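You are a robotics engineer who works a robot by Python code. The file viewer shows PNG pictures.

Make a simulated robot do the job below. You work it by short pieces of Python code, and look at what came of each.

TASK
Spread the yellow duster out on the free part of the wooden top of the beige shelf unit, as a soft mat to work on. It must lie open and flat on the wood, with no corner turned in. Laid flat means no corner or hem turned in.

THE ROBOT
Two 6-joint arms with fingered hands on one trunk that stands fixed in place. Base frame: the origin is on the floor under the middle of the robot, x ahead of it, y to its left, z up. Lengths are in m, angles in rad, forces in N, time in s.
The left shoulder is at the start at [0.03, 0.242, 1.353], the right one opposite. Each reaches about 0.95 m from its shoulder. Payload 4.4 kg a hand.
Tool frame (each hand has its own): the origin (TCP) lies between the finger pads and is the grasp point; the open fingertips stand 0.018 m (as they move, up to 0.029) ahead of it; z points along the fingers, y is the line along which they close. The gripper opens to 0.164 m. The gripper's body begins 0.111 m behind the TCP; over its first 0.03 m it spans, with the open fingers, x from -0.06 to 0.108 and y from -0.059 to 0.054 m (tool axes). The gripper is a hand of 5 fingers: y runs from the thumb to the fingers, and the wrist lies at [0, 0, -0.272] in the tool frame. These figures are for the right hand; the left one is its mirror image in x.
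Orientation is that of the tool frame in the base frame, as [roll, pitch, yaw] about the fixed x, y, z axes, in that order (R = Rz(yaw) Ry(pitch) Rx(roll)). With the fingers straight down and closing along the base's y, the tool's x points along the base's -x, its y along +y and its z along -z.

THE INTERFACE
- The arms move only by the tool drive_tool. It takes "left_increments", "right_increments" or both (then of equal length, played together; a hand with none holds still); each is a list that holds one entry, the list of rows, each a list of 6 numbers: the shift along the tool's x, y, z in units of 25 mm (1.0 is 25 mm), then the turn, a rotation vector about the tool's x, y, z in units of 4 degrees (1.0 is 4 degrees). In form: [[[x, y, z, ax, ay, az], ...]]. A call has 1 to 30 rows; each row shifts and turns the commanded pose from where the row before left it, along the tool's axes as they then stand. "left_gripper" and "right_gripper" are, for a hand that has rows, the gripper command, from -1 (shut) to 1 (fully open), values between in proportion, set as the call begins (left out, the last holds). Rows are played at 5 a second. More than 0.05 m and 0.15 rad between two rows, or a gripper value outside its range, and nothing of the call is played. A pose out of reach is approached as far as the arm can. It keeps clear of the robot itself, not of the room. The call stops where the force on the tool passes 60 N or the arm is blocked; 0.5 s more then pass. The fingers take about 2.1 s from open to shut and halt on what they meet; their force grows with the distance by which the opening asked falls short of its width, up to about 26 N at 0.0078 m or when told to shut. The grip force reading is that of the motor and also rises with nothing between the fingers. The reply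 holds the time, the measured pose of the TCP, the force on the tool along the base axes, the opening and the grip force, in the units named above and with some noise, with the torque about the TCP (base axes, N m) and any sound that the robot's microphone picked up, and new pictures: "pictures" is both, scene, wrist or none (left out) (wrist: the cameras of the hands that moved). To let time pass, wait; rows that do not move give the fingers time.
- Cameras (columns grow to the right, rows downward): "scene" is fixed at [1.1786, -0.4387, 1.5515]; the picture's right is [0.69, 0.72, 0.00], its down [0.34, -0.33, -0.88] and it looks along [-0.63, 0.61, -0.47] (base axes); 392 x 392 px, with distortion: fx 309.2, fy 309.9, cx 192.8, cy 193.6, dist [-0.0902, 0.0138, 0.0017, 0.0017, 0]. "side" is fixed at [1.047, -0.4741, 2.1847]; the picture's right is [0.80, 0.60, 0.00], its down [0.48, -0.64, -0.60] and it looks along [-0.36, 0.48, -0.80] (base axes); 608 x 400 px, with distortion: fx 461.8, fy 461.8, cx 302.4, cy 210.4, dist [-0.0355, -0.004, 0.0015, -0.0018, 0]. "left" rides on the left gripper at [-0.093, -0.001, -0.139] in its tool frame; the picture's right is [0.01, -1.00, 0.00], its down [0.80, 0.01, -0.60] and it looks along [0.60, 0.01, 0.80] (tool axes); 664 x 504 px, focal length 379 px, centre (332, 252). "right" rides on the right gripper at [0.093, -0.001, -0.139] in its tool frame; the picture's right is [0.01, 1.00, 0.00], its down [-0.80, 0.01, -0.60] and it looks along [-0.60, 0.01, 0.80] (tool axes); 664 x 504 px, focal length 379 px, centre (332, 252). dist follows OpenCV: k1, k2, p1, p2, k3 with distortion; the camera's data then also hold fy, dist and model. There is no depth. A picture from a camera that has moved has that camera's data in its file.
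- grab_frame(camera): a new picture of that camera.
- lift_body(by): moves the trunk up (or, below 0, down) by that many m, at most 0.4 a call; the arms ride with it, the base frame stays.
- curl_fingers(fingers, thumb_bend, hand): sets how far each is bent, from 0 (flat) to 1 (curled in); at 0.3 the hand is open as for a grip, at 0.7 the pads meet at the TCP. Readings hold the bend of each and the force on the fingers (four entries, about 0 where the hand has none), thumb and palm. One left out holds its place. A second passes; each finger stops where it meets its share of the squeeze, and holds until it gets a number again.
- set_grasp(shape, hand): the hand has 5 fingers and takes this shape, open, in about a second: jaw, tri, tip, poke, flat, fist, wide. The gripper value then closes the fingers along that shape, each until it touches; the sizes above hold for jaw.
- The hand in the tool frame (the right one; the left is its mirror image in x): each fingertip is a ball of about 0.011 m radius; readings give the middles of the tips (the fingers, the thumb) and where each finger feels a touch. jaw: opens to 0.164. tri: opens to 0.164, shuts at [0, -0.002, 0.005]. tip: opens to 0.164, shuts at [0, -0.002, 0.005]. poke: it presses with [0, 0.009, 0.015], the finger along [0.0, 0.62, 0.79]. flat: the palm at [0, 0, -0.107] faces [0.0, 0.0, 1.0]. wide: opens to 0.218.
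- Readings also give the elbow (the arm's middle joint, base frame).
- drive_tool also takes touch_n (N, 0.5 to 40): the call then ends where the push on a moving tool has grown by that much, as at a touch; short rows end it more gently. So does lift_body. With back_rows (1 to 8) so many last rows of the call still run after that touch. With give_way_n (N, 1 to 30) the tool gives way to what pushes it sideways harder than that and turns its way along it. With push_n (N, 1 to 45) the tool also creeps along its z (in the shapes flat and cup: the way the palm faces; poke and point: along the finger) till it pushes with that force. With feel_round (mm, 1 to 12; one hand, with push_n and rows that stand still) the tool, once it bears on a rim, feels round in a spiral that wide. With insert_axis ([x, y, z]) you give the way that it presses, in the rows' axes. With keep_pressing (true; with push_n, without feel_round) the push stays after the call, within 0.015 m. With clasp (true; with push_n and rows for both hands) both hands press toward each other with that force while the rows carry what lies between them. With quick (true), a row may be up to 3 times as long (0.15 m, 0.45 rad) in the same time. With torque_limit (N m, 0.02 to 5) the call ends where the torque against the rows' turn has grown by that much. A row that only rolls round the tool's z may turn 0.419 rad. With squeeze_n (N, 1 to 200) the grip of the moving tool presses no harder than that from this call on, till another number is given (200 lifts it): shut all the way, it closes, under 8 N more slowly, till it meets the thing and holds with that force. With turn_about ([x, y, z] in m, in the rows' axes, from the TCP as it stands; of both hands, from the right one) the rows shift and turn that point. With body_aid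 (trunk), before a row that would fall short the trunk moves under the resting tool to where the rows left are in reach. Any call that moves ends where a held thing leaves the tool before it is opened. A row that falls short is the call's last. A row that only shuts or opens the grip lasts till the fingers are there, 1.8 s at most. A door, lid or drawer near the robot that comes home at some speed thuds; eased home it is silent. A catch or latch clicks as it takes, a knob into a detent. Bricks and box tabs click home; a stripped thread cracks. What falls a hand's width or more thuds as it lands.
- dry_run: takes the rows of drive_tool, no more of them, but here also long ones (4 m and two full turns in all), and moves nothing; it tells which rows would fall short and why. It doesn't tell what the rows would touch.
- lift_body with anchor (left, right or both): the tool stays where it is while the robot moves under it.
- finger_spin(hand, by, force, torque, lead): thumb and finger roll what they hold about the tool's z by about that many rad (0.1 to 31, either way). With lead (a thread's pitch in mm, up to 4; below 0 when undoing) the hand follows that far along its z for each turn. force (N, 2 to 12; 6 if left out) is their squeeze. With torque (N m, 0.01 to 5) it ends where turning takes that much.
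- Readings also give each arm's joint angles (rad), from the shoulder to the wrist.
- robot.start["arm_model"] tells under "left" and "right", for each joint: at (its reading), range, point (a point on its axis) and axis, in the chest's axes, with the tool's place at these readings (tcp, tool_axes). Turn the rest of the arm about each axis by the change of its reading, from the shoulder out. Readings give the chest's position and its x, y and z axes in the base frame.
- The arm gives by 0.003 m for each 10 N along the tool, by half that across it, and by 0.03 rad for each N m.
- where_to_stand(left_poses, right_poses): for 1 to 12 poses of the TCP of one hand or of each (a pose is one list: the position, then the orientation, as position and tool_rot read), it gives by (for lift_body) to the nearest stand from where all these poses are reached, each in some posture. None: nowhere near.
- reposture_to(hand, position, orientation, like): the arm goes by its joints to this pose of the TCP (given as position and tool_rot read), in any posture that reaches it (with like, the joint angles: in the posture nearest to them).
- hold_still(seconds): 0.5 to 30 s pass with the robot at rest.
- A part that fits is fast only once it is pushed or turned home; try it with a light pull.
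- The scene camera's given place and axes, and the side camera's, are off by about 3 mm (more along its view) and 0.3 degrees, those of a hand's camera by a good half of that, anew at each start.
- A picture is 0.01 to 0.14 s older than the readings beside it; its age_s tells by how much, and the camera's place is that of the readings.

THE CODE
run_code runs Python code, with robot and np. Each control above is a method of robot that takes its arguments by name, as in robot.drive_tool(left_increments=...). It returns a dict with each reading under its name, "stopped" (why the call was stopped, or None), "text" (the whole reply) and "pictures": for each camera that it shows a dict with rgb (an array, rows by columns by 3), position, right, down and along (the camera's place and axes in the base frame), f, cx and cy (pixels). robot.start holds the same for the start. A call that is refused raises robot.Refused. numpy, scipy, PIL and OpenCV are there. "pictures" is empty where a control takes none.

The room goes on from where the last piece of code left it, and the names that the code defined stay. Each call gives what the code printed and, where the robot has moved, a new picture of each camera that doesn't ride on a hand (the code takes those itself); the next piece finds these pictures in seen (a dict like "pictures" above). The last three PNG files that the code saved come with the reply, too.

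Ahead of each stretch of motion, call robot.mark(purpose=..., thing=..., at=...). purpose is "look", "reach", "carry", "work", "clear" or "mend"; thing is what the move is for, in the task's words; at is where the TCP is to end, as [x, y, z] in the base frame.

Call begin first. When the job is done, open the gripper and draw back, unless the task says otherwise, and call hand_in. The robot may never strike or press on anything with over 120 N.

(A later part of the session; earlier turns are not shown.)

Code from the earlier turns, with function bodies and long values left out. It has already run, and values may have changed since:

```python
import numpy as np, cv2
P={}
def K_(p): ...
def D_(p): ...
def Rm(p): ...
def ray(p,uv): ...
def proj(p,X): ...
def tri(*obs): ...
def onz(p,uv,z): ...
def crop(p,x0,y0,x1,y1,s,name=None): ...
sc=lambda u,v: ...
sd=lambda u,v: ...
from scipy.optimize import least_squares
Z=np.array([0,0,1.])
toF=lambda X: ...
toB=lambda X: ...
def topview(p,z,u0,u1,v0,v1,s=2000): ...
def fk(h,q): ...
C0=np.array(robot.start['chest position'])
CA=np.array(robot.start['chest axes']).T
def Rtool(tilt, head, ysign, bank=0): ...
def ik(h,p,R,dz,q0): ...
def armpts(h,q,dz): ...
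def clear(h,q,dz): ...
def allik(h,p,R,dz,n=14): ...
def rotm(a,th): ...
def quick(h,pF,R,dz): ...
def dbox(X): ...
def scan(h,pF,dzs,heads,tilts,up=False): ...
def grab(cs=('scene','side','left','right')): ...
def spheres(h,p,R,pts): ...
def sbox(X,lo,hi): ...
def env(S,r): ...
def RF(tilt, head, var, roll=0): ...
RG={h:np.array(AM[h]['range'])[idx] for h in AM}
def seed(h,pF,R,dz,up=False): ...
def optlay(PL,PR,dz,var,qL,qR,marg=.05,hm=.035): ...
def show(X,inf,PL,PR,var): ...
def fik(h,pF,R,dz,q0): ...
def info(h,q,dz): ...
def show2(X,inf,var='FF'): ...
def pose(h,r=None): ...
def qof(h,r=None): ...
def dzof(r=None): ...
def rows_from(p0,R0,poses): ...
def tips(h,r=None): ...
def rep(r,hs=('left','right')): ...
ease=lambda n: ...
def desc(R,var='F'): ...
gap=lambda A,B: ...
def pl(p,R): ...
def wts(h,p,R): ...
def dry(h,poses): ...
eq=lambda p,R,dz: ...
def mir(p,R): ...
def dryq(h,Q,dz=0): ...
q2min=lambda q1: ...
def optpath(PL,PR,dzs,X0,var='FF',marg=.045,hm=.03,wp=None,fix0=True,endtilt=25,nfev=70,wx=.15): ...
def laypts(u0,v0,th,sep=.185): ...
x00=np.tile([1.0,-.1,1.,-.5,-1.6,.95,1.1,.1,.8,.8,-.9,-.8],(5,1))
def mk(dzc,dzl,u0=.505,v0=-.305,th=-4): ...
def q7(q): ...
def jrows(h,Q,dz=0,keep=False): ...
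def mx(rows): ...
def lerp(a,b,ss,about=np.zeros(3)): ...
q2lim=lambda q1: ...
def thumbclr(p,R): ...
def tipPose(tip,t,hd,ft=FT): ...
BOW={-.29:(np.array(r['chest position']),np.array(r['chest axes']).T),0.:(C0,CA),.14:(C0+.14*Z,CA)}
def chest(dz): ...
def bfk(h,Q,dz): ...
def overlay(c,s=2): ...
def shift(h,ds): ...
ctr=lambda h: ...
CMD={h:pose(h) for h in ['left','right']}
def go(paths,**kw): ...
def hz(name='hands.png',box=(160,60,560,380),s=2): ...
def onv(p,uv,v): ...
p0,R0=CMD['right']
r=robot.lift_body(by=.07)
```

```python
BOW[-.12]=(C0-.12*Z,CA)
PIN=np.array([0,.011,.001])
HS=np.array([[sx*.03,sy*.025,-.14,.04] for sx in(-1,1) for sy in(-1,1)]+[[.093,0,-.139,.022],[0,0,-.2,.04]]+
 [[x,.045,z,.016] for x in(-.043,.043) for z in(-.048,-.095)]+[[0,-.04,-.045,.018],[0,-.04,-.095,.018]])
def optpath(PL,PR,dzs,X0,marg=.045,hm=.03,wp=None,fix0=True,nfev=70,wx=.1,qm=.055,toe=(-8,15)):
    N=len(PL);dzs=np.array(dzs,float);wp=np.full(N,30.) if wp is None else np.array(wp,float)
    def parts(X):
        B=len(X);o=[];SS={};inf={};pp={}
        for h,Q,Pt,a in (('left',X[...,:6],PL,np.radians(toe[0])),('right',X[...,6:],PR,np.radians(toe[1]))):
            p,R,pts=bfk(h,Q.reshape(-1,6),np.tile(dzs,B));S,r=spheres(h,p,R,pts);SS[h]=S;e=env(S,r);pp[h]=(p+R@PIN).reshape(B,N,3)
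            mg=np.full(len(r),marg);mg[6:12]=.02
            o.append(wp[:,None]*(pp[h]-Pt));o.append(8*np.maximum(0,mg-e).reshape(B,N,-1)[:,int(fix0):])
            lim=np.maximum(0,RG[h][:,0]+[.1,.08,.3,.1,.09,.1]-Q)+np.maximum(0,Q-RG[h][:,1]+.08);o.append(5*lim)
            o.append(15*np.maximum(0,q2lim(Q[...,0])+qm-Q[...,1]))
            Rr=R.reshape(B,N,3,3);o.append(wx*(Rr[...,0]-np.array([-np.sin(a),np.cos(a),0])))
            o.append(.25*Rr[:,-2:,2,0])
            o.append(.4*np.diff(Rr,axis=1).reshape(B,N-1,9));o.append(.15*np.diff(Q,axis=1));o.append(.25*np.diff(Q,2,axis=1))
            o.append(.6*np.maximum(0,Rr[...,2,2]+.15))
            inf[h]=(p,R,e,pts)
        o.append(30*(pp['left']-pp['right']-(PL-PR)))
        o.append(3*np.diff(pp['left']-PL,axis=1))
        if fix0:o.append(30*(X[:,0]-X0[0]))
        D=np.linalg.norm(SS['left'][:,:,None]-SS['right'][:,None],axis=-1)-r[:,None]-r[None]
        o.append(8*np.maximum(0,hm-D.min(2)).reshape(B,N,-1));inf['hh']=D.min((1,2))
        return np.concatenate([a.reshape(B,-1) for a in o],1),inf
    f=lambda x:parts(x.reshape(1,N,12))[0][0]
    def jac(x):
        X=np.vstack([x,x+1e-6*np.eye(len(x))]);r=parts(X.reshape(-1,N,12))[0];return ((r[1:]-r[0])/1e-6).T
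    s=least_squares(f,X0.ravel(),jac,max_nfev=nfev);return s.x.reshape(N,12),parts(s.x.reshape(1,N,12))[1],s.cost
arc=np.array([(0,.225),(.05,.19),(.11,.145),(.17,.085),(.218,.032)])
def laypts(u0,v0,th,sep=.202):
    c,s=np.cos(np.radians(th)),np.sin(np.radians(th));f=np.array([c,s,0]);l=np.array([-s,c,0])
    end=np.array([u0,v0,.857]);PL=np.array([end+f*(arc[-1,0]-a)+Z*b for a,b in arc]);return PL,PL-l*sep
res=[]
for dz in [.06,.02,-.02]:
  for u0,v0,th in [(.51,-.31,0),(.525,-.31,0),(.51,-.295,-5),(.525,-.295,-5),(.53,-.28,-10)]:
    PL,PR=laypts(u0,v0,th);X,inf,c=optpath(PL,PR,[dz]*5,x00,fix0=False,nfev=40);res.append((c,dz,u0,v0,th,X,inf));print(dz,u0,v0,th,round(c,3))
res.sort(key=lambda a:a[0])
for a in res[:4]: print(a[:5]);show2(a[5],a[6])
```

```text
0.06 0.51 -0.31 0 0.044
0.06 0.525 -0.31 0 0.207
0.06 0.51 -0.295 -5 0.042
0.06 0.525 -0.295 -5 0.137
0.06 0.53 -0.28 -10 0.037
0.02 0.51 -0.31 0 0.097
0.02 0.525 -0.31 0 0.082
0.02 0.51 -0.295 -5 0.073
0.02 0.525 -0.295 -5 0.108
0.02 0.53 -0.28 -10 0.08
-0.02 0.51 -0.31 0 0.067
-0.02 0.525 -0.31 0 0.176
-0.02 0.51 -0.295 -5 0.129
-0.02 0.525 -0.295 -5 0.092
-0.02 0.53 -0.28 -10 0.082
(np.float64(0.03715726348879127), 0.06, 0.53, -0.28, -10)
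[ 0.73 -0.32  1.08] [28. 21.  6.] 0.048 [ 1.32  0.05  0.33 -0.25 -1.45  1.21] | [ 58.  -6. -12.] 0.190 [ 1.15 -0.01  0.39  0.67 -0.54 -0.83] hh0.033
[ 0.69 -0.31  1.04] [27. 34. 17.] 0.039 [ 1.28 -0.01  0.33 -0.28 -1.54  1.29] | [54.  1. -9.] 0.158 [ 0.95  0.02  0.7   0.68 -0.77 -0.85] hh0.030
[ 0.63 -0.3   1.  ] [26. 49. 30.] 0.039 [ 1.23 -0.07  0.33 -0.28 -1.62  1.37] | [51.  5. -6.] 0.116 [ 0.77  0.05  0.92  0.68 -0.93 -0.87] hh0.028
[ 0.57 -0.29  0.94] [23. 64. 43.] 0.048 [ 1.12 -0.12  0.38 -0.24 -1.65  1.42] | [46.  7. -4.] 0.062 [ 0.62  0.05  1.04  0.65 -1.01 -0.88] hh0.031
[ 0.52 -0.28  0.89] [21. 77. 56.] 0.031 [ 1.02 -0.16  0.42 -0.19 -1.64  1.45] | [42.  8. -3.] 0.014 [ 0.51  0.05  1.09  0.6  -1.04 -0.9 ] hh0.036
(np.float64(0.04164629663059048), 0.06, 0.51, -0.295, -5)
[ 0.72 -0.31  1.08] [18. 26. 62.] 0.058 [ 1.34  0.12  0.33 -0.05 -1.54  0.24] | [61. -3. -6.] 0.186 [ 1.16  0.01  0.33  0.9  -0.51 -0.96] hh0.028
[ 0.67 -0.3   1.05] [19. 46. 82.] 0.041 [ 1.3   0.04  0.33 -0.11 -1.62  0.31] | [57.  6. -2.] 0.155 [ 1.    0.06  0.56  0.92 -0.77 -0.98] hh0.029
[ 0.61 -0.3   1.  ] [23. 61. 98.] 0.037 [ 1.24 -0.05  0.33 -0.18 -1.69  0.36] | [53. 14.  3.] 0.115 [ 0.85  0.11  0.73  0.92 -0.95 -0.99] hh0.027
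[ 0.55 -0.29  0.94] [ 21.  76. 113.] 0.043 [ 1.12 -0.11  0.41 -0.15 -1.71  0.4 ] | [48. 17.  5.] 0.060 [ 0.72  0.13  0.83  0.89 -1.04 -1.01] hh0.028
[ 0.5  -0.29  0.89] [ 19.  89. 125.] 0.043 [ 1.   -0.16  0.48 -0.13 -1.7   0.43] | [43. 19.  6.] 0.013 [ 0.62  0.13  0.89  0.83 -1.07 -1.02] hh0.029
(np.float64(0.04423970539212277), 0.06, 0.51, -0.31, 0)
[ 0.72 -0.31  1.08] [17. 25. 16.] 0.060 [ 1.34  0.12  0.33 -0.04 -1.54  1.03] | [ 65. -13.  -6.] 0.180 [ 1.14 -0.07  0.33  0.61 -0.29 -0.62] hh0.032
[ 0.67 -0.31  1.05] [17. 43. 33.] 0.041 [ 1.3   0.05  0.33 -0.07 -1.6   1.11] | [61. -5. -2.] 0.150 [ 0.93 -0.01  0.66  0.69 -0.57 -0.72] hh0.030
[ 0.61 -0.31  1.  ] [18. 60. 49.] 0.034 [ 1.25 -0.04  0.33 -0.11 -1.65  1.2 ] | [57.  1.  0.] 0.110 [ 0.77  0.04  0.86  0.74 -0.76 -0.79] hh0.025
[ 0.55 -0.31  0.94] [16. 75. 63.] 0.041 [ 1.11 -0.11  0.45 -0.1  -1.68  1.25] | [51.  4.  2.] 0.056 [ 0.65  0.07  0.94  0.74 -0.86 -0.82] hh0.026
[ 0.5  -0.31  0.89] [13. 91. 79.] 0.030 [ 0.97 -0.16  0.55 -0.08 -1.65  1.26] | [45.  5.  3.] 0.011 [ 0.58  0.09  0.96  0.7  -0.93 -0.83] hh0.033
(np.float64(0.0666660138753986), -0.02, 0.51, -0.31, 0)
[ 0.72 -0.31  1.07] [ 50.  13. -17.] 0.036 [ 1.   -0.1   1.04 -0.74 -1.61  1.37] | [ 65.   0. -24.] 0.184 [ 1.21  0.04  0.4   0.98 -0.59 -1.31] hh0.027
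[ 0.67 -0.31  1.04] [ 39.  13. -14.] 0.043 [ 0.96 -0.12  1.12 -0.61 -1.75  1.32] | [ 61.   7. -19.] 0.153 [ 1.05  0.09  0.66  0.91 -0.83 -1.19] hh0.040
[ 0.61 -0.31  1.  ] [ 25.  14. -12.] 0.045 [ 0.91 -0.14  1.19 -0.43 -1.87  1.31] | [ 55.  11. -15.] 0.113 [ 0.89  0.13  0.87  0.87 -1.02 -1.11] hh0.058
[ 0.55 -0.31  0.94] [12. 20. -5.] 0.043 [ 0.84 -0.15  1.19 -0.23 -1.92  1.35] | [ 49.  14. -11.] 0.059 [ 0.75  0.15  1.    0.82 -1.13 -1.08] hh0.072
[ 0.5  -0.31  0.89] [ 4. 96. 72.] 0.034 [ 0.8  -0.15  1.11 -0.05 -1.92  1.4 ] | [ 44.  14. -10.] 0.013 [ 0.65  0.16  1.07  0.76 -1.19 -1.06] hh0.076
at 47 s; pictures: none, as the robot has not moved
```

```python
pin=lambda h:pose(h)[0]+pose(h)[1]@PIN
print(pin('left'),pin('right'),np.linalg.norm(pin('left')-pin('right')))
xl=np.hstack([[[1.0,-.1,1.04,-.74,-1.61,1.2],[.96,-.12,1.12,-.61,-1.75,1.2],[.91,-.14,1.19,-.43,-1.87,1.2],[.84,-.15,1.19,-.23,-1.9,1.2],[.8,-.15,1.11,-.05,-1.9,1.2]],
 [[1.21,.04,.4,.98,-.59,-1.1],[1.05,.09,.66,.91,-.83,-1.],[.89,.13,.87,.87,-1.02,-.9],[.75,.15,1.,.82,-1.13,-.9],[.65,.16,1.07,.76,-1.19,-.9]]])
def mk(dzc,dzl,u0=.512,v0=-.31,th=-2):
    up=dzc-dzof();LL,LR=laypts(u0,v0,th)
    x0=np.hstack([fik(h,pose(h)[0]+up*Z,pose(h)[1],dzc,qof(h))[0] for h in ['left','right']])
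    s=pin('left')+up*Z;dd=dzc-dzl;zt=s[2]
    car=np.array([s,(.53,.045,zt-.02),(.555,0,zt-.04),(.58,-.05,zt-.06),(.605,-.105,zt-.08),(.63,-.16,zt-.1),(.655,-.22,zt-.125),(.68,-.275,zt-.16),(.70,-.315,zt-.22),(.715,-.32,(zt-.22+1.13+dd)/2),(.725,-.317,1.13+dd)])
    PL=np.vstack([car,LL]);d=(LR[0]-LL[0]);PR=PL+d*.95;PR[-6:]=PL[-6:]+d;PR[0]=pin('right')+up*Z
    n=len(car)
    return PL,PR,[dzc]*n+[dzl]*5,np.vstack([x0+(xl[0]-x0)*t for t in np.linspace(0,1,n+1)[:-1]]+[xl])
SOL={}
for dzc,dzl in [(.01,.01),(.1,0.)]:
    PL,PR,dzs,X0=mk(dzc,dzl)
    X,inf,c=optpath(PL,PR,dzs,X0,wp=[30]+[2]*9+[30]*6,marg=.05);print(dzc,dzl,c);show2(X,inf);SOL[dzc]=(X,inf,dzs)
```

```text
[0.51048859 0.0831297  1.32271395] [ 0.50559987 -0.11553526  1.32111583] 0.19873153045715636
0.01 0.01 0.2610251314046082
[0.5  0.08 1.54] [ 58. -13.   0.] 0.281 [ 1.02  2.42  2.31  1.92 -1.43  1.16] | [60. 41. -0.] 0.276 [ 1.56 -0.03  1.55  1.08 -1.79  0.02] hh0.107
[0.53 0.05 1.52] [ 55. -25.  -9.] 0.261 [ 1.06  2.09  2.28  1.81 -1.56  1.24] | [60. 37. -2.] 0.254 [ 1.51 -0.02  1.55  1.02 -1.77 -0.04] hh0.116
[0.55 0.   1.5 ] [ 52. -35. -19.] 0.243 [ 1.08  1.76  2.23  1.68 -1.69  1.29] | [61. 33. -3.] 0.234 [ 1.46  0.01  1.52  0.97 -1.73 -0.12] hh0.122
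[ 0.58 -0.05  1.49] [ 50. -45. -29.] 0.178 [ 1.1   1.45  2.14  1.54 -1.81  1.3 ] | [61. 29. -4.] 0.226 [ 1.42  0.05  1.45  0.94 -1.66 -0.21] hh0.128
[ 0.6  -0.1   1.47] [ 48. -54. -40.] 0.104 [ 1.12  1.18  2.    1.39 -1.88  1.27] | [62. 26. -6.] 0.235 [ 1.4   0.1   1.34  0.93 -1.57 -0.33] hh0.132
[ 0.64 -0.16  1.46] [ 47. -62. -50.] 0.050 [ 1.17  0.95  1.8   1.23 -1.92  1.19] | [64. 22. -8.] 0.259 [ 1.41  0.15  1.16  0.93 -1.45 -0.47] hh0.136
[ 0.67 -0.23  1.45] [ 45. -67. -58.] 0.042 [ 1.26  0.74  1.54  1.02 -1.92  1.11] | [ 66.  16. -11.] 0.282 [ 1.45  0.19  0.92  0.95 -1.27 -0.63] hh0.136
[ 0.7  -0.3   1.41] [ 39. -57. -56.] 0.045 [ 1.35  0.5   1.3   0.63 -1.93  1.05] | [ 69.  10. -13.] 0.287 [ 1.48  0.21  0.67  0.98 -1.06 -0.82] hh0.127
[ 0.71 -0.34  1.34] [ 34. -25. -35.] 0.044 [ 1.39  0.24  1.12  0.08 -1.92  1.05] | [ 69.   8. -15.] 0.279 [ 1.44  0.21  0.53  1.04 -0.94 -1.01] hh0.093
[ 0.72 -0.34  1.23] [ 42.   2. -18.] 0.046 [ 1.22  0.02  1.09 -0.43 -1.8   1.14] | [ 68.   8. -16.] 0.254 [ 1.33  0.16  0.45  1.1  -0.83 -1.2 ] hh0.048
[ 0.72 -0.32  1.12] [ 50.  12. -13.] 0.042 [ 1.02 -0.1   1.05 -0.74 -1.63  1.28] | [ 67.   5. -19.] 0.229 [ 1.22  0.09  0.4   1.12 -0.67 -1.35] hh0.026
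[ 0.72 -0.32  1.07] [ 50.  11. -15.] 0.039 [ 0.98 -0.11  0.99 -0.75 -1.54  1.36] | [ 67.  -2. -23.] 0.182 [ 1.16  0.03  0.38  1.07 -0.5  -1.39] hh0.024
[ 0.67 -0.32  1.04] [ 39.  16. -10.] 0.049 [ 0.97 -0.13  1.   -0.63 -1.68  1.35] | [ 63.   6. -18.] 0.149 [ 1.01  0.09  0.6   1.04 -0.74 -1.33] hh0.039
[ 0.61 -0.32  1.  ] [27. 24. -1.] 0.054 [ 0.95 -0.15  1.   -0.45 -1.81  1.35] | [ 58.  12. -14.] 0.109 [ 0.86  0.13  0.79  0.99 -0.93 -1.25] hh0.052
[ 0.55 -0.32  0.94] [15. 44. 20.] 0.052 [ 0.91 -0.16  0.96 -0.26 -1.86  1.39] | [ 51.  15. -10.] 0.057 [ 0.74  0.15  0.91  0.92 -1.05 -1.2 ] hh0.060
[ 0.5  -0.31  0.89] [10. 90. 66.] 0.031 [ 0.89 -0.15  0.86 -0.09 -1.84  1.44] | [45. 16. -9.] 0.011 [ 0.64  0.16  0.98  0.83 -1.12 -1.17] hh0.066
0.1 0.0 0.17082303141225114
[0.5  0.08 1.63] [ 58. -13.   0.] 0.370 [ 1.02  2.42  2.31  1.92 -1.43  1.16] | [60. 41. -0.] 0.323 [ 1.56 -0.03  1.55  1.08 -1.79  0.02] hh0.107
[0.53 0.05 1.61] [ 58. -22.  -5.] 0.346 [ 1.07  2.1   2.34  1.75 -1.55  1.25] | [60. 38. -1.] 0.320 [ 1.52 -0.02  1.54  1.03 -1.77 -0.03] hh0.112
[0.55 0.   1.59] [ 59. -29. -10.] 0.306 [ 1.07  1.77  2.35  1.55 -1.68  1.3 ] | [60. 34. -2.] 0.324 [ 1.47  0.02  1.49  0.99 -1.73 -0.11] hh0.117
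[ 0.58 -0.05  1.57] [ 60. -35. -14.] 0.248 [ 1.06  1.45  2.32  1.34 -1.8   1.28] | [60. 31. -2.] 0.313 [ 1.43  0.06  1.42  0.96 -1.67 -0.2 ] hh0.121
[ 0.6  -0.1   1.55] [ 60. -40. -19.] 0.162 [ 1.04  1.15  2.26  1.09 -1.89  1.18] | [61. 27. -3.] 0.312 [ 1.41  0.11  1.31  0.96 -1.59 -0.31] hh0.124
[ 0.63 -0.16  1.54] [ 61. -43. -23.] 0.087 [ 1.03  0.87  2.15  0.84 -1.92  1.05] | [62. 24. -5.] 0.322 [ 1.42  0.16  1.15  0.96 -1.49 -0.43] hh0.126
[ 0.66 -0.22  1.51] [ 59. -43. -26.] 0.050 [ 1.06  0.6   1.99  0.55 -1.92  0.9 ] | [63. 20. -6.] 0.342 [ 1.44  0.2   0.94  0.97 -1.35 -0.58] hh0.124
[ 0.69 -0.28  1.48] [ 55. -37. -26.] 0.044 [ 1.13  0.35  1.77  0.2  -1.92  0.79] | [65. 15. -8.] 0.350 [ 1.46  0.22  0.72  1.   -1.19 -0.74] hh0.104
[ 0.7  -0.32  1.42] [ 51. -25. -21.] 0.047 [ 1.11  0.14  1.6  -0.15 -1.84  0.75] | [65. 13. -9.] 0.324 [ 1.44  0.22  0.56  1.04 -1.06 -0.91] hh0.078
[ 0.71 -0.33  1.32] [ 51. -13. -16.] 0.063 [ 0.99  0.    1.48 -0.43 -1.69  0.8 ] | [ 65.  11. -10.] 0.270 [ 1.37  0.16  0.43  1.08 -0.9  -1.09] hh0.056
[ 0.72 -0.32  1.22] [ 51.  -4. -11.] 0.065 [ 0.87 -0.09  1.36 -0.63 -1.55  0.92] | [ 65.   6. -12.] 0.235 [ 1.28  0.1   0.34  1.11 -0.72 -1.23] hh0.041
[ 0.72 -0.32  1.07] [52.  2. -9.] 0.033 [ 0.85 -0.12  1.21 -0.75 -1.46  1.06] | [ 66.   1. -15.] 0.181 [ 1.2   0.05  0.34  1.11 -0.56 -1.29] hh0.021
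[ 0.67 -0.32  1.04] [41.  9. -4.] 0.048 [ 0.88 -0.15  1.17 -0.66 -1.65  1.08] | [ 62.   9. -11.] 0.149 [ 1.05  0.1   0.55  1.08 -0.79 -1.25] hh0.030
[ 0.61 -0.32  1.  ] [27. 18.  5.] 0.051 [ 0.9  -0.16  1.12 -0.46 -1.83  1.11] | [57. 15. -8.] 0.109 [ 0.9   0.15  0.76  1.01 -0.98 -1.18] hh0.044
[ 0.55 -0.31  0.94] [14. 41. 27.] 0.049 [ 0.89 -0.15  1.03 -0.26 -1.89  1.18] | [51. 17. -5.] 0.057 [ 0.76  0.17  0.9   0.94 -1.1  -1.13] hh0.050
[ 0.5  -0.31  0.89] [10. 91. 78.] 0.032 [ 0.88 -0.15  0.9  -0.09 -1.87  1.24] | [45. 18. -5.] 0.012 [ 0.66  0.17  0.98  0.84 -1.16 -1.11] hh0.054
at 47 s; pictures: none, as the robot has not moved
```

```python
robot.mark(purpose="carry",thing="yellow duster",at=toB(pose('left')[0]+[0,0,.319]).round(3).tolist())
r=robot.lift_body(by=round(.10-dzof(),3));rep(r);print(r['chest position'],r['chest axes'])
print(pin('left'),pin('right'))
grab();hz(box=(100,0,500,380))
crop(P['scene'],100,0,290,160,6,'a.png');crop(P['side'],180,0,420,190,5,'b.png')
```

```text
t 51.2 stopped None dz 0.098
left [0.5021 0.0851 1.6349] [ 58. -13.   0.] q [ 1.    2.47  2.31  1.94 -1.38  1.16] F [0.7, -2.1, 0.0] open 0.0329 grip 0.1 bend [0.66, 0.82] ff [0.0, 0.1, 0.1, 0.1, 0.0, 0.1]
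right [ 0.5005 -0.1216  1.6327] [60. 41. -0.] q [ 1.56 -0.02  1.56  1.09 -1.78  0.01] F [-1.3, 0.7, -0.1] open 0.0326 grip 0.2 bend [0.66, 0.81] ff [0.0, 0.0, 0.0, 0.0, 0.1, 0.0]
[0.0059, 0.0049, 1.449] [[1.0, 0.0, -0.0044], [0.0, 1.0, -0.003], [0.0044, 0.003, 1.0]]
[0.50852334 0.08356305 1.64371395] [ 0.50526243 -0.11737934  1.64174762]
at 51 s; pictures: scene, side, hands.png, a.png, b.png
```

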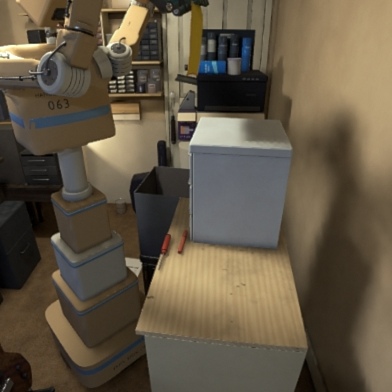

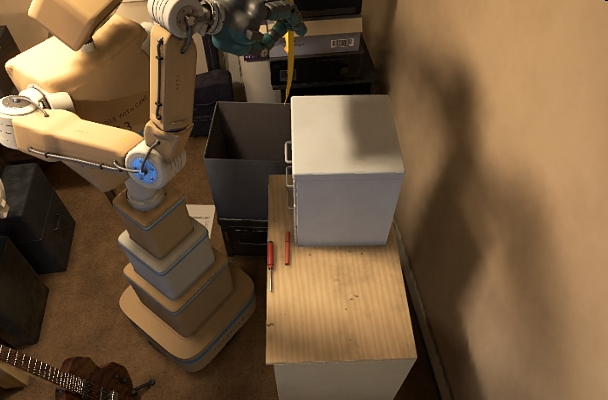

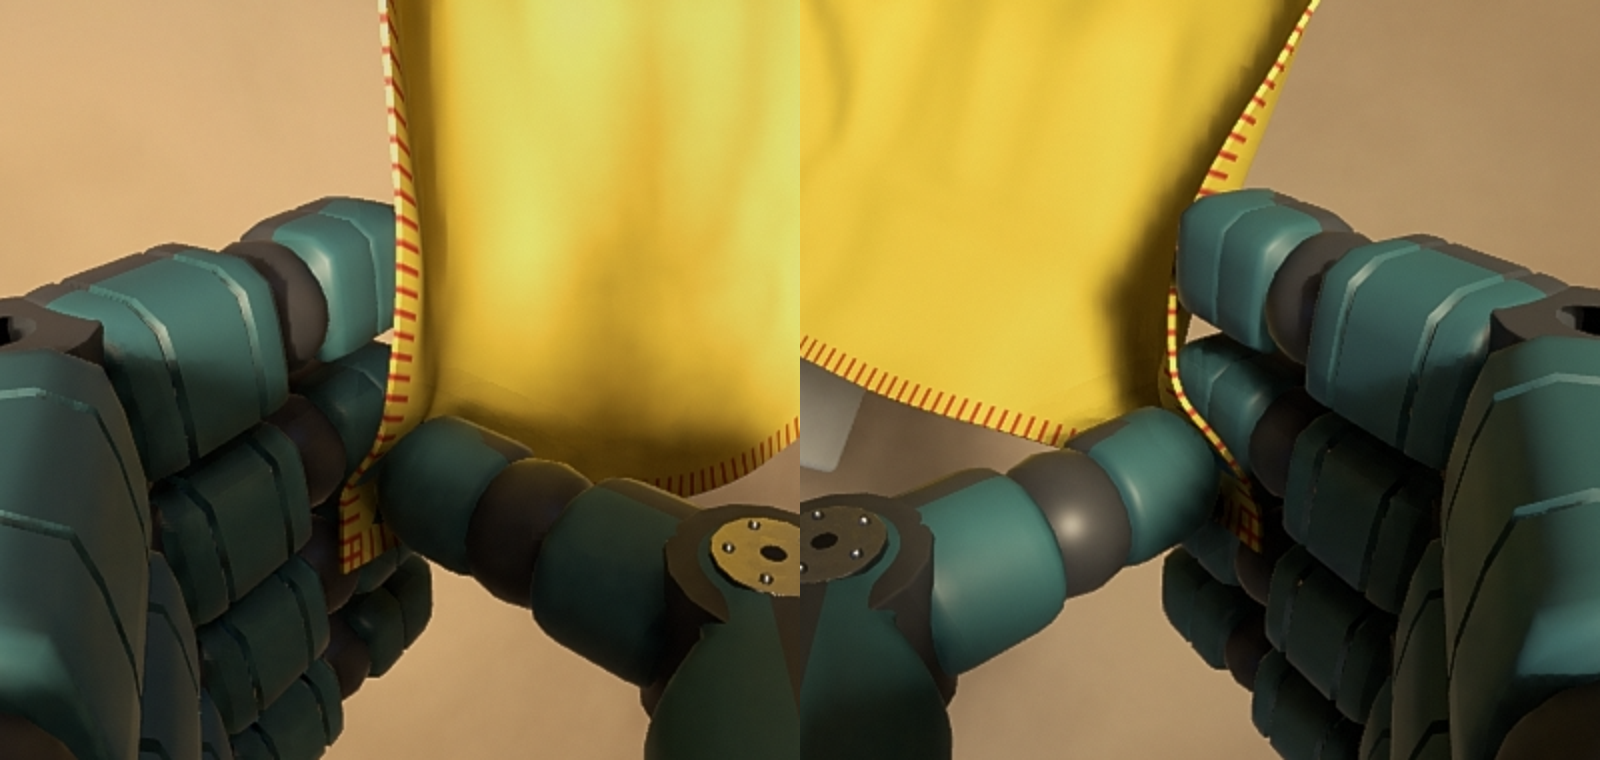

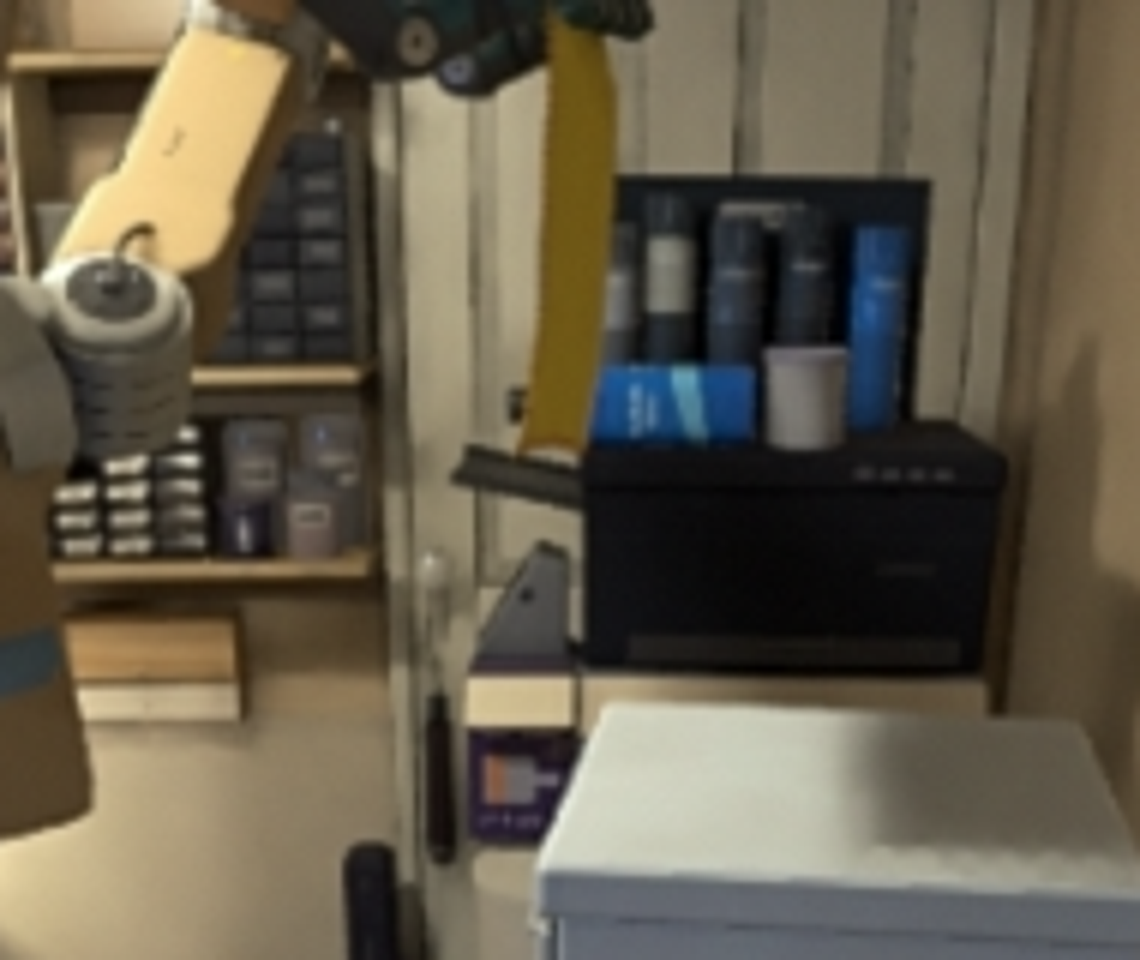

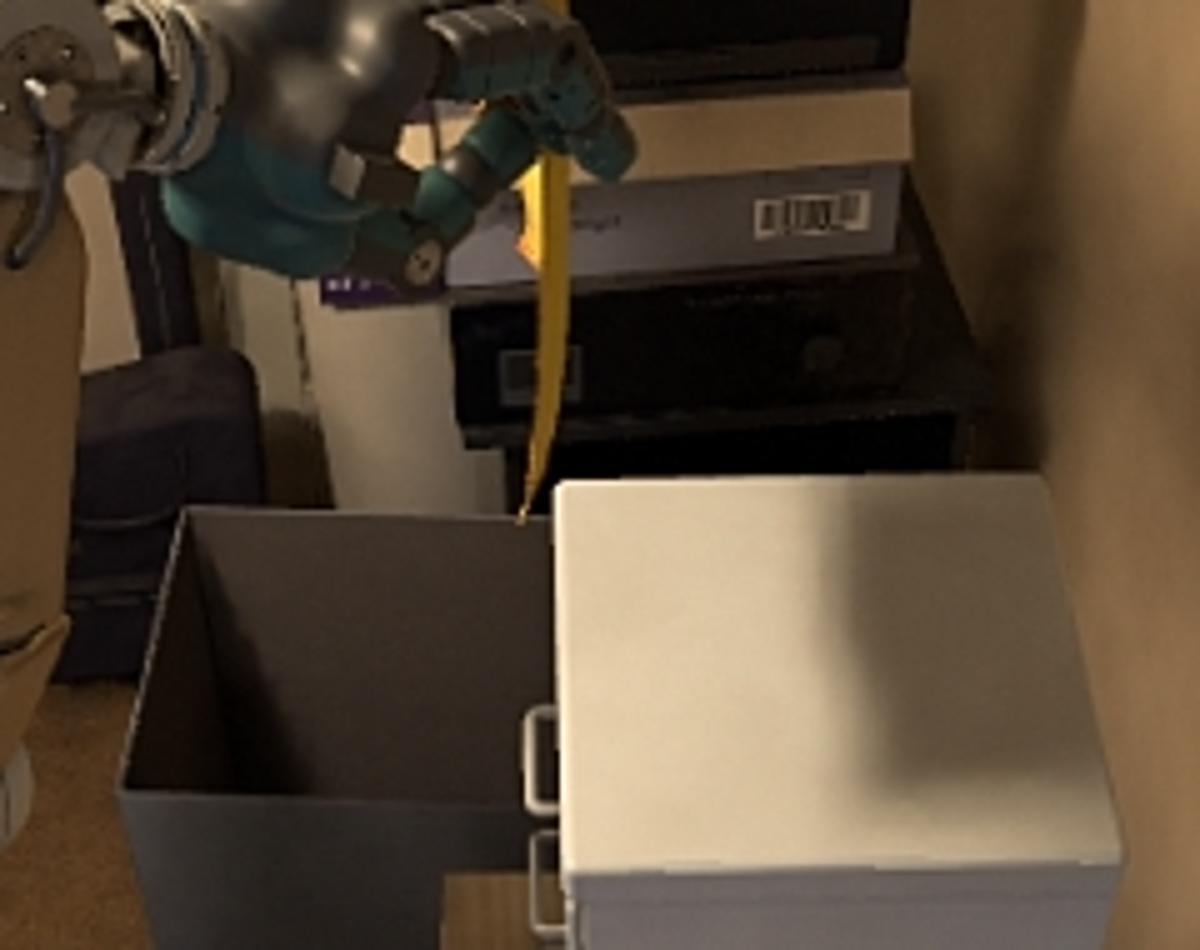

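```python
from scipy.interpolate import CubicSpline
BOW.pop(.14);BOW[round(dzof(),3)]=(np.array(r['chest position']),np.array(r['chest axes']).T)
dzc=dzof()
laypts.__defaults__=(.197,)
PL,PR,dzs,X0=mk(dzc,0.);X0[1:]=SOL[.1][0][1:]
X,inf,c=optpath(PL,PR,dzs,X0,wp=[30]+[2]*9+[30]*6,marg=.05);show2(X,inf)
XC=X[:11];CS=CubicSpline(np.arange(11),XC,bc_type='natural')
def detw(q):
    W=bfk('left',np.vstack([q,q+1e-5*np.eye(6)[:3]]),dzc)[2][:,5];return np.linalg.det((W[1:]-W[0])/1e-5)
ss=np.linspace(0,10,201);dd=np.array([detw(CS(s)[:6]) for s in ss]);sx=ss[np.where(np.diff(np.sign(dd)))[0]];print('crossing',sx,CS(sx[0]).round(2))
def cposes(ss_):
    Q=CS(ss_);a=bfk('left',Q[:,:6],dzc);b=bfk('right',Q[:,6:],dzc);return a,b
a,b=cposes(ss);SA,rr=spheres('left',*a);print('min env',env(SA,rr).min(),'sep',np.linalg.norm((a[0]+a[1]@PIN)-(b[0]+b[1]@PIN),axis=1)[::10].round(3))
for h,k in [('left',a),('right',b)]: print('model err',(pose(h)[0]-bfk(h,qof(h)[None],dzc)[0][0]).round(4))
sq=np.linspace(0,10,31)[1:];a,b=cposes(sq)
o={'left_increments':[rows_from(*pose('left'),list(zip(a[0],a[1])))],'right_increments':[rows_from(*pose('right'),list(zip(b[0],b[1])))]}
print(robot.dry_run(**o)['text'])
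```

```text
[0.5  0.09 1.63] [ 58. -13.   0.] 0.372 [ 0.99  2.47  2.29  1.94 -1.38  1.15] | [60. 41. -0.] 0.326 [ 1.56 -0.01  1.54  1.09 -1.78  0.01] hh0.109
[0.53 0.05 1.61] [ 59. -23.  -6.] 0.347 [ 1.04  2.13  2.33  1.76 -1.51  1.24] | [60. 38. -1.] 0.320 [ 1.52 -0.02  1.53  1.03 -1.77 -0.04] hh0.110
[0.55 0.   1.59] [ 59. -30. -11.] 0.308 [ 1.06  1.78  2.34  1.56 -1.65  1.29] | [60. 34. -2.] 0.324 [ 1.47  0.01  1.49  0.99 -1.73 -0.11] hh0.114
[ 0.58 -0.05  1.57] [ 60. -36. -15.] 0.248 [ 1.05  1.45  2.31  1.33 -1.79  1.27] | [61. 31. -3.] 0.313 [ 1.43  0.06  1.41  0.96 -1.67 -0.2 ] hh0.117
[ 0.6  -0.1   1.56] [ 61. -40. -20.] 0.161 [ 1.04  1.14  2.25  1.09 -1.88  1.19] | [61. 27. -4.] 0.311 [ 1.41  0.11  1.3   0.96 -1.59 -0.31] hh0.120
[ 0.63 -0.16  1.54] [ 61. -43. -24.] 0.086 [ 1.04  0.86  2.14  0.83 -1.92  1.05] | [62. 24. -5.] 0.320 [ 1.42  0.15  1.14  0.96 -1.48 -0.44] hh0.122
[ 0.66 -0.22  1.52] [ 60. -43. -27.] 0.049 [ 1.06  0.59  1.98  0.54 -1.92  0.91] | [63. 20. -7.] 0.340 [ 1.44  0.19  0.94  0.98 -1.35 -0.6 ] hh0.120
[ 0.68 -0.28  1.48] [ 55. -37. -27.] 0.045 [ 1.13  0.34  1.76  0.19 -1.92  0.81] | [65. 16. -9.] 0.346 [ 1.46  0.22  0.73  1.   -1.19 -0.76] hh0.102
[ 0.7  -0.32  1.42] [ 52. -25. -23.] 0.048 [ 1.11  0.14  1.59 -0.16 -1.84  0.78] | [ 65.  13. -10.] 0.319 [ 1.43  0.21  0.57  1.05 -1.06 -0.93] hh0.079
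[ 0.71 -0.33  1.32] [ 51. -14. -18.] 0.064 [ 0.99  0.    1.47 -0.42 -1.69  0.85] | [ 65.  11. -11.] 0.265 [ 1.35  0.15  0.44  1.09 -0.9  -1.11] hh0.058
[ 0.72 -0.32  1.22] [ 51.  -4. -14.] 0.065 [ 0.88 -0.09  1.34 -0.63 -1.55  0.98] | [ 65.   6. -14.] 0.230 [ 1.26  0.09  0.35  1.12 -0.71 -1.26] hh0.039
[ 0.72 -0.32  1.07] [ 52.   3. -11.] 0.032 [ 0.86 -0.12  1.2  -0.74 -1.48  1.11] | [ 67.   1. -17.] 0.181 [ 1.19  0.04  0.36  1.11 -0.56 -1.33] hh0.022
[ 0.67 -0.32  1.04] [41.  9. -7.] 0.048 [ 0.89 -0.15  1.15 -0.66 -1.65  1.13] | [ 63.   9. -13.] 0.149 [ 1.04  0.1   0.57  1.08 -0.79 -1.29] hh0.030
[ 0.61 -0.32  1.  ] [27. 18.  2.] 0.051 [ 0.91 -0.16  1.11 -0.46 -1.83  1.17] | [ 58.  15. -10.] 0.109 [ 0.89  0.14  0.77  1.02 -0.98 -1.21] hh0.045
[ 0.55 -0.31  0.94] [14. 40. 25.] 0.050 [ 0.89 -0.15  1.02 -0.26 -1.89  1.23] | [51. 18. -7.] 0.056 [ 0.76  0.16  0.91  0.94 -1.1  -1.16] hh0.051
[ 0.5  -0.31  0.89] [10. 91. 75.] 0.032 [ 0.88 -0.15  0.9  -0.09 -1.87  1.29] | [45. 18. -6.] 0.011 [ 0.66  0.17  0.99  0.84 -1.16 -1.13] hh0.056
crossing [1.55] [ 1.06  1.94  2.34  1.65 -1.59  1.28  1.49 -0.01  1.51  1.   -1.75 -0.07]
min env 0.044070072594114953 sep [0.201 0.194 0.187 0.186 0.187 0.188 0.187 0.187 0.187 0.187 0.187 0.187 0.187 0.187 0.187 0.187 0.187 0.186 0.187 0.191 0.197]
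model err [0.0009 0.0007 0.0018]
model err [ 0.0021 -0.0006  0.0008]
every row is in reach
left fingertips at the last pose, as now bent (base frame): [[0.801, 0.187, 1.237], [0.781, 0.207, 1.232], [0.762, 0.227, 1.227], [0.742, 0.247, 1.221], [0.757, 0.202, 1.227]]
right fingertips at the last pose, as now bent (base frame): [[0.852, 0.087, 1.222], [0.874, 0.069, 1.228], [0.896, 0.052, 1.234], [0.918, 0.034, 1.24], [0.874, 0.044, 1.224]]
at 52 s; pictures: scene, side
```

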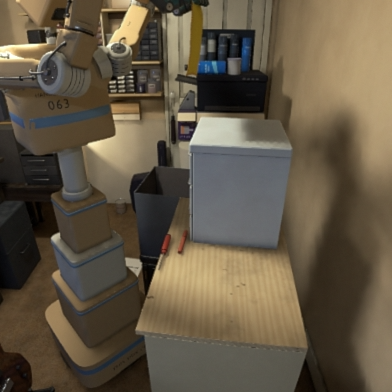

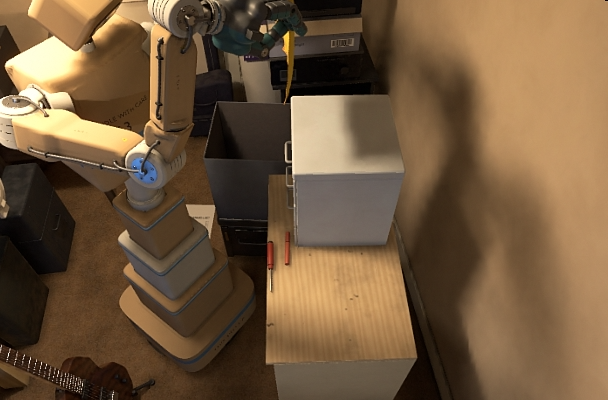

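```python
CMD={h:pose(h) for h in ['left','right']}
ERR={h:CMD[h][0]-bfk(h,qof(h)[None],dzc)[0][0] for h in CMD}
def cpath(sq):
    a,b=cposes(sq);return {'left':list(zip(a[0]+ERR['left'],a[1])),'right':list(zip(b[0]+ERR['right'],b[1]))}
robot.mark(purpose="carry",thing="yellow duster",at=toB((.72,-.32,1.22)).round(3).tolist())
r=go(cpath(2.4*ease(10)));print('plan',CS(2.4).round(2))
print(pin('left'),pin('right'),np.linalg.norm(pin('left')-pin('right')),[ (pose(h)[0]-CMD[h][0]).round(4) for h in CMD])
```

```text
t 54.8 stopped None dz 0.101
left [ 0.5633 -0.0169  1.5875] [ 59. -32. -12.] q [ 0.77  2.22  2.32  1.68 -1.11  1.29] F [1.2, 0.4, -1.0] open 0.0329 grip 0.0 bend [0.66, 0.82] ff [0.1, 0.1, 0.0, 0.0, 0.1, 0.0]
right [ 0.5589 -0.2095  1.5853] [60. 33. -2.] q [ 1.45  0.03  1.47  0.97 -1.71 -0.14] F [-0.4, 0.2, -1.3] open 0.0326 grip 0.0 bend [0.66, 0.81] ff [0.0, 0.0, 0.1, 0.0, 0.0, 0.1]
plan [ 1.06  1.65  2.33  1.47 -1.71  1.29  1.45  0.03  1.46  0.97 -1.71 -0.15]
[ 0.56992644 -0.01826353  1.59624308] [ 0.56403498 -0.20580094  1.59434429] 0.18763952876197695 [array([ 0.0007, -0.0022, -0.001 ]), array([ 0.0001, -0.001 , -0.0019])]
at 55 s; pictures: scene, side
```

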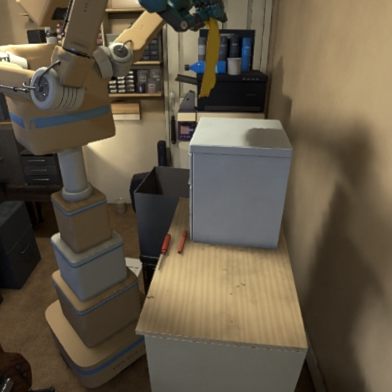

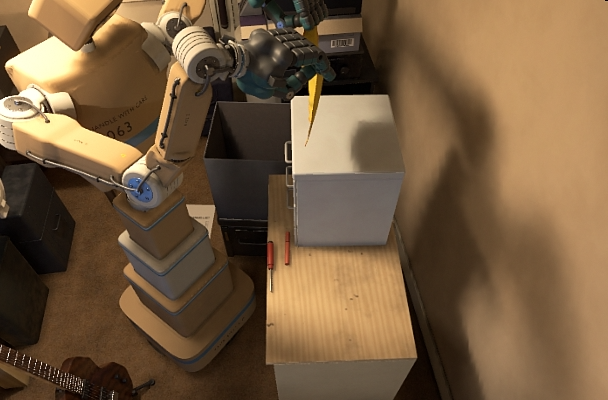

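```python
qa=qof('left');e0=pose('left')[0]-bfk('left',qa[None],dzof())[0][0]
a,b=cposes(np.array([2.4]));tgt=(a[0][0]+ERR['left']+[0,-.004,0],a[1][0])
qb,e=fik('left',tgt[0]-e0,tgt[1],dzof(),CS(2.4)[:6]);print(qb.round(2),e)
Q=qa+np.linspace(0,1,9)[:,None]*(qb-qa);pp,RR,_=bfk('left',Q,dzof());pn=pp+e0+RR@PIN
sep=np.linalg.norm(pn-pin('right'),axis=1);print((pn-pn[0]).round(3),sep.round(3))
if sep.max()<.198 and qb[1]<1.8:
    P6=pl(*tgt)
    robot.mark(purpose="carry",thing="yellow duster",at=np.round(P6[:3],3).tolist())
    try:
        r=robot.reposture_to(hand='left',position=P6[:3],orientation=P6[3:],like=q7(qb));rep(r);CMD['left']=tgt
    except robot.Refused as ex: print('refused',ex)
print(pin('left'),pin('right'))
grab();hz(box=(100,0,500,380))
```

```text
[ 1.09  1.59  2.34  1.45 -1.78  1.29] 8.663611561959752e-12
[[ 0.     0.     0.   ]
 [ 0.001  0.003 -0.   ]
 [ 0.002  0.006 -0.   ]
 [ 0.003  0.007 -0.001]
 [ 0.003  0.007 -0.001]
 [ 0.003  0.006 -0.001]
 [ 0.002  0.004 -0.   ]
 [ 0.001  0.002  0.   ]
 [-0.001 -0.002  0.001]] [0.188 0.191 0.193 0.195 0.195 0.194 0.192 0.189 0.186]
t 55.8 stopped None dz 0.101
left [ 0.5639 -0.0194  1.5889] [ 59. -32. -12.] q [ 0.75  2.26  2.32  1.7  -1.07  1.29] F [0.6, 0.7, 0.4] open 0.0329 grip 0.1 bend [0.66, 0.82] ff [0.0, 0.0, 0.0, 0.0, 0.0, 0.0]
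right [ 0.5588 -0.2096  1.5852] [60. 33. -2.] q [ 1.45  0.03  1.47  0.97 -1.71 -0.14] F [-0.8, 0.0, 0.1] open 0.0326 grip 0.1 bend [0.66, 0.81] ff [0.0, 0.0, 0.0, 0.0, 0.1, 0.0]
[ 0.57055153 -0.02082854  1.59764308] [ 0.56397205 -0.20587865  1.59424429]
at 56 s; pictures: scene, side, hands.png
```

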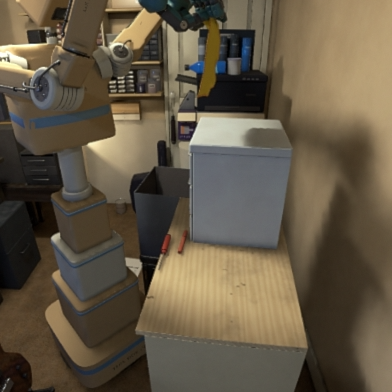

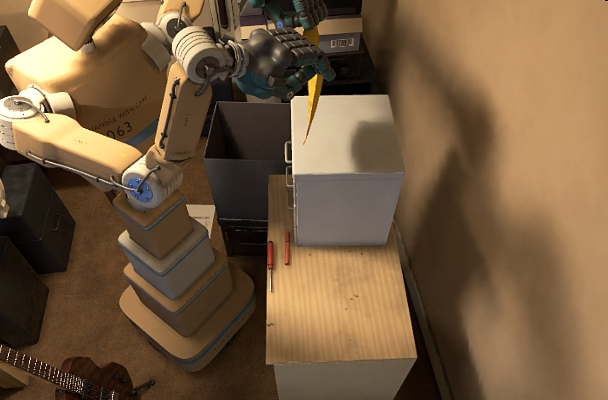

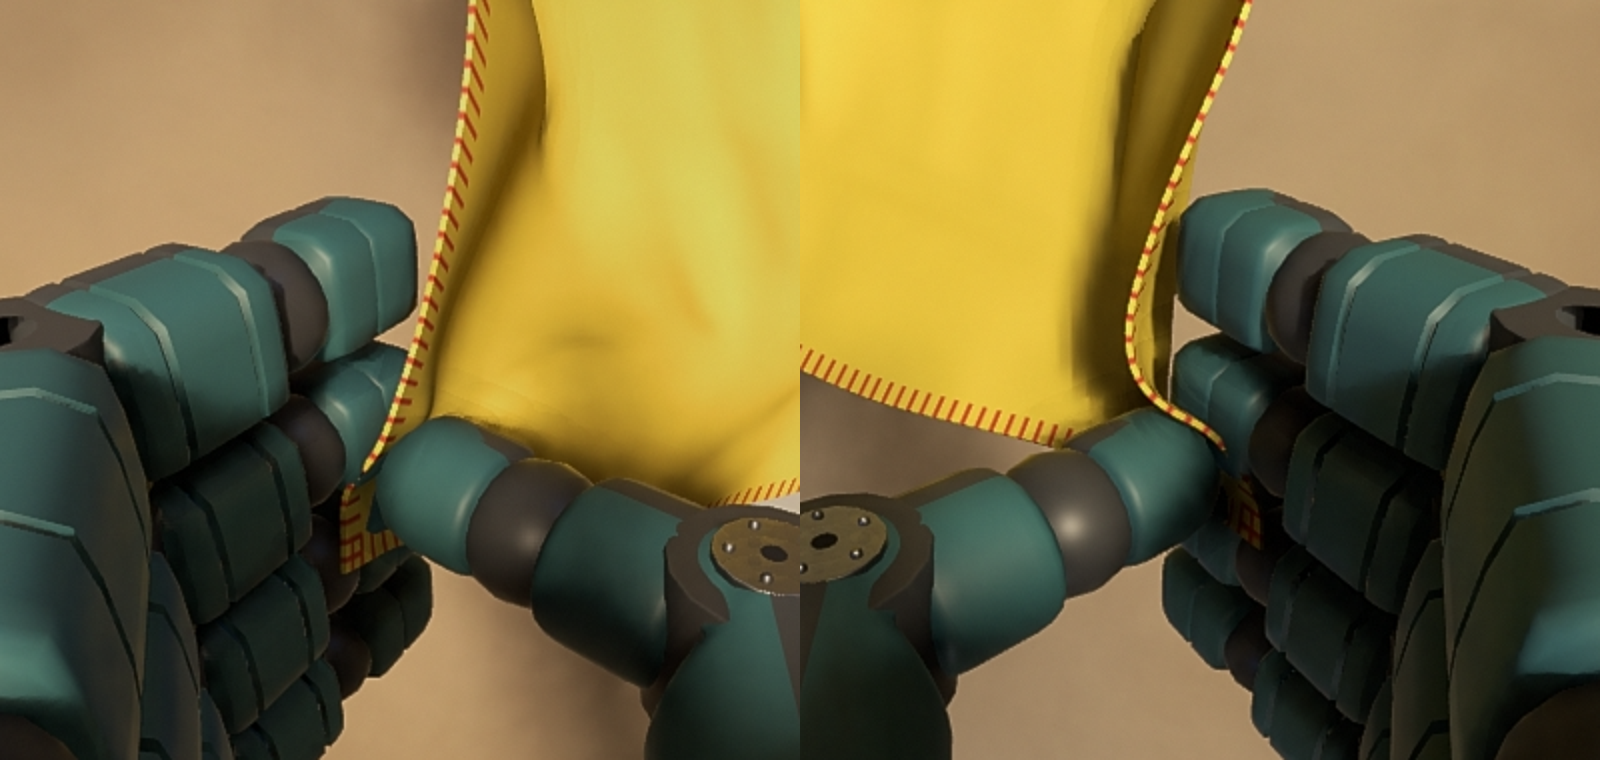

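```python
qa=qof('left');dz=dzof();e0=pose('left')[0]-bfk('left',qa[None],dz)[0][0]
SR,rr=spheres('right',*bfk('right',qof('right')[None],dz))
for s in [3.0,3.2,3.4,3.6,3.8,4.0]:
    a,b=cposes(np.array([s]));tg=(a[0][0]+ERR['left'],a[1][0])
    qb,e=fik('left',tg[0]-e0,tg[1],dz,CS(s)[:6]);qu,eu=fik('left',tg[0]-e0,tg[1],dz,[.5,2.5,2.3,1.8,-.8,1.2])
    Q=qa+np.linspace(0,1,9)[:,None]*(qb-qa);k=bfk('left',Q,dz);pn=k[0]+e0+k[1]@PIN
    print(s,qb.round(2),'up',qu.round(2),'sep',np.linalg.norm(pn-pin('right'),axis=1).round(3),'hh',round(min(gap(x,SR[0]) for x in spheres('left',*k)[0]),3))
```

```text
3.0 [ 1.05  1.48  2.32  1.35 -1.77  1.28] up [ 0.6   2.37  2.29  1.7  -0.84  1.32] sep [0.185 0.187 0.188 0.187 0.185 0.181 0.175 0.169 0.16 ] hh 0.093
3.2 [ 1.05  1.41  2.31  1.31 -1.8   1.27] up [ 0.53  2.43  2.28  1.72 -0.74  1.33] sep [0.185 0.187 0.187 0.185 0.182 0.176 0.169 0.161 0.151] hh 0.086
3.4 [ 1.05  1.35  2.3   1.26 -1.82  1.26] up [ 0.47  2.49  2.26  1.73 -0.65  1.34] sep [0.185 0.186 0.186 0.183 0.179 0.172 0.164 0.154 0.142] hh 0.078
3.6 [ 1.05  1.28  2.29  1.21 -1.84  1.24] up [ 0.41  2.55  2.25  1.74 -0.55  1.36] sep [0.185 0.186 0.185 0.181 0.176 0.168 0.158 0.146 0.133] hh 0.072
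3.8 [ 1.04  1.22  2.27  1.16 -1.86  1.22] up [ 0.35  2.61  2.23  1.75 -0.47  1.38] sep [0.185 0.185 0.183 0.179 0.173 0.164 0.153 0.14  0.125] hh 0.066
4.0 [ 1.04  1.16  2.26  1.11 -1.88  1.2 ] up [ 0.29  2.67  2.21  1.76 -0.38  1.4 ] sep [0.185 0.185 0.182 0.178 0.17  0.161 0.149 0.134 0.117] hh 0.06
at 56 s; pictures: none, as the robot has not moved
```

```python
s=3.75
a,b=cposes(np.array([s]));tg=(a[0][0]+ERR['left'],a[1][0]);qb,e=fik('left',tg[0]-e0,tg[1],dz,CS(s)[:6]);P6=pl(*tg)
robot.mark(purpose="carry",thing="yellow duster",at=np.round(P6[:3],3).tolist())
try:
    r=robot.reposture_to(hand='left',position=P6[:3],orientation=P6[3:],like=q7(qb));rep(r);CMD['left']=tg
except robot.Refused as ex: print('refused',ex)
print(pin('left'),pin('right'),r['left_elbow'])
grab();hz(box=(100,0,500,380))
```

```text
refused it found no way there; nothing moved
[ 0.57055153 -0.02082854  1.59764308] [ 0.56397205 -0.20587865  1.59424429] [-0.0359, 0.5197, 1.6689]
at 56 s; pictures: scene, side, hands.png
```

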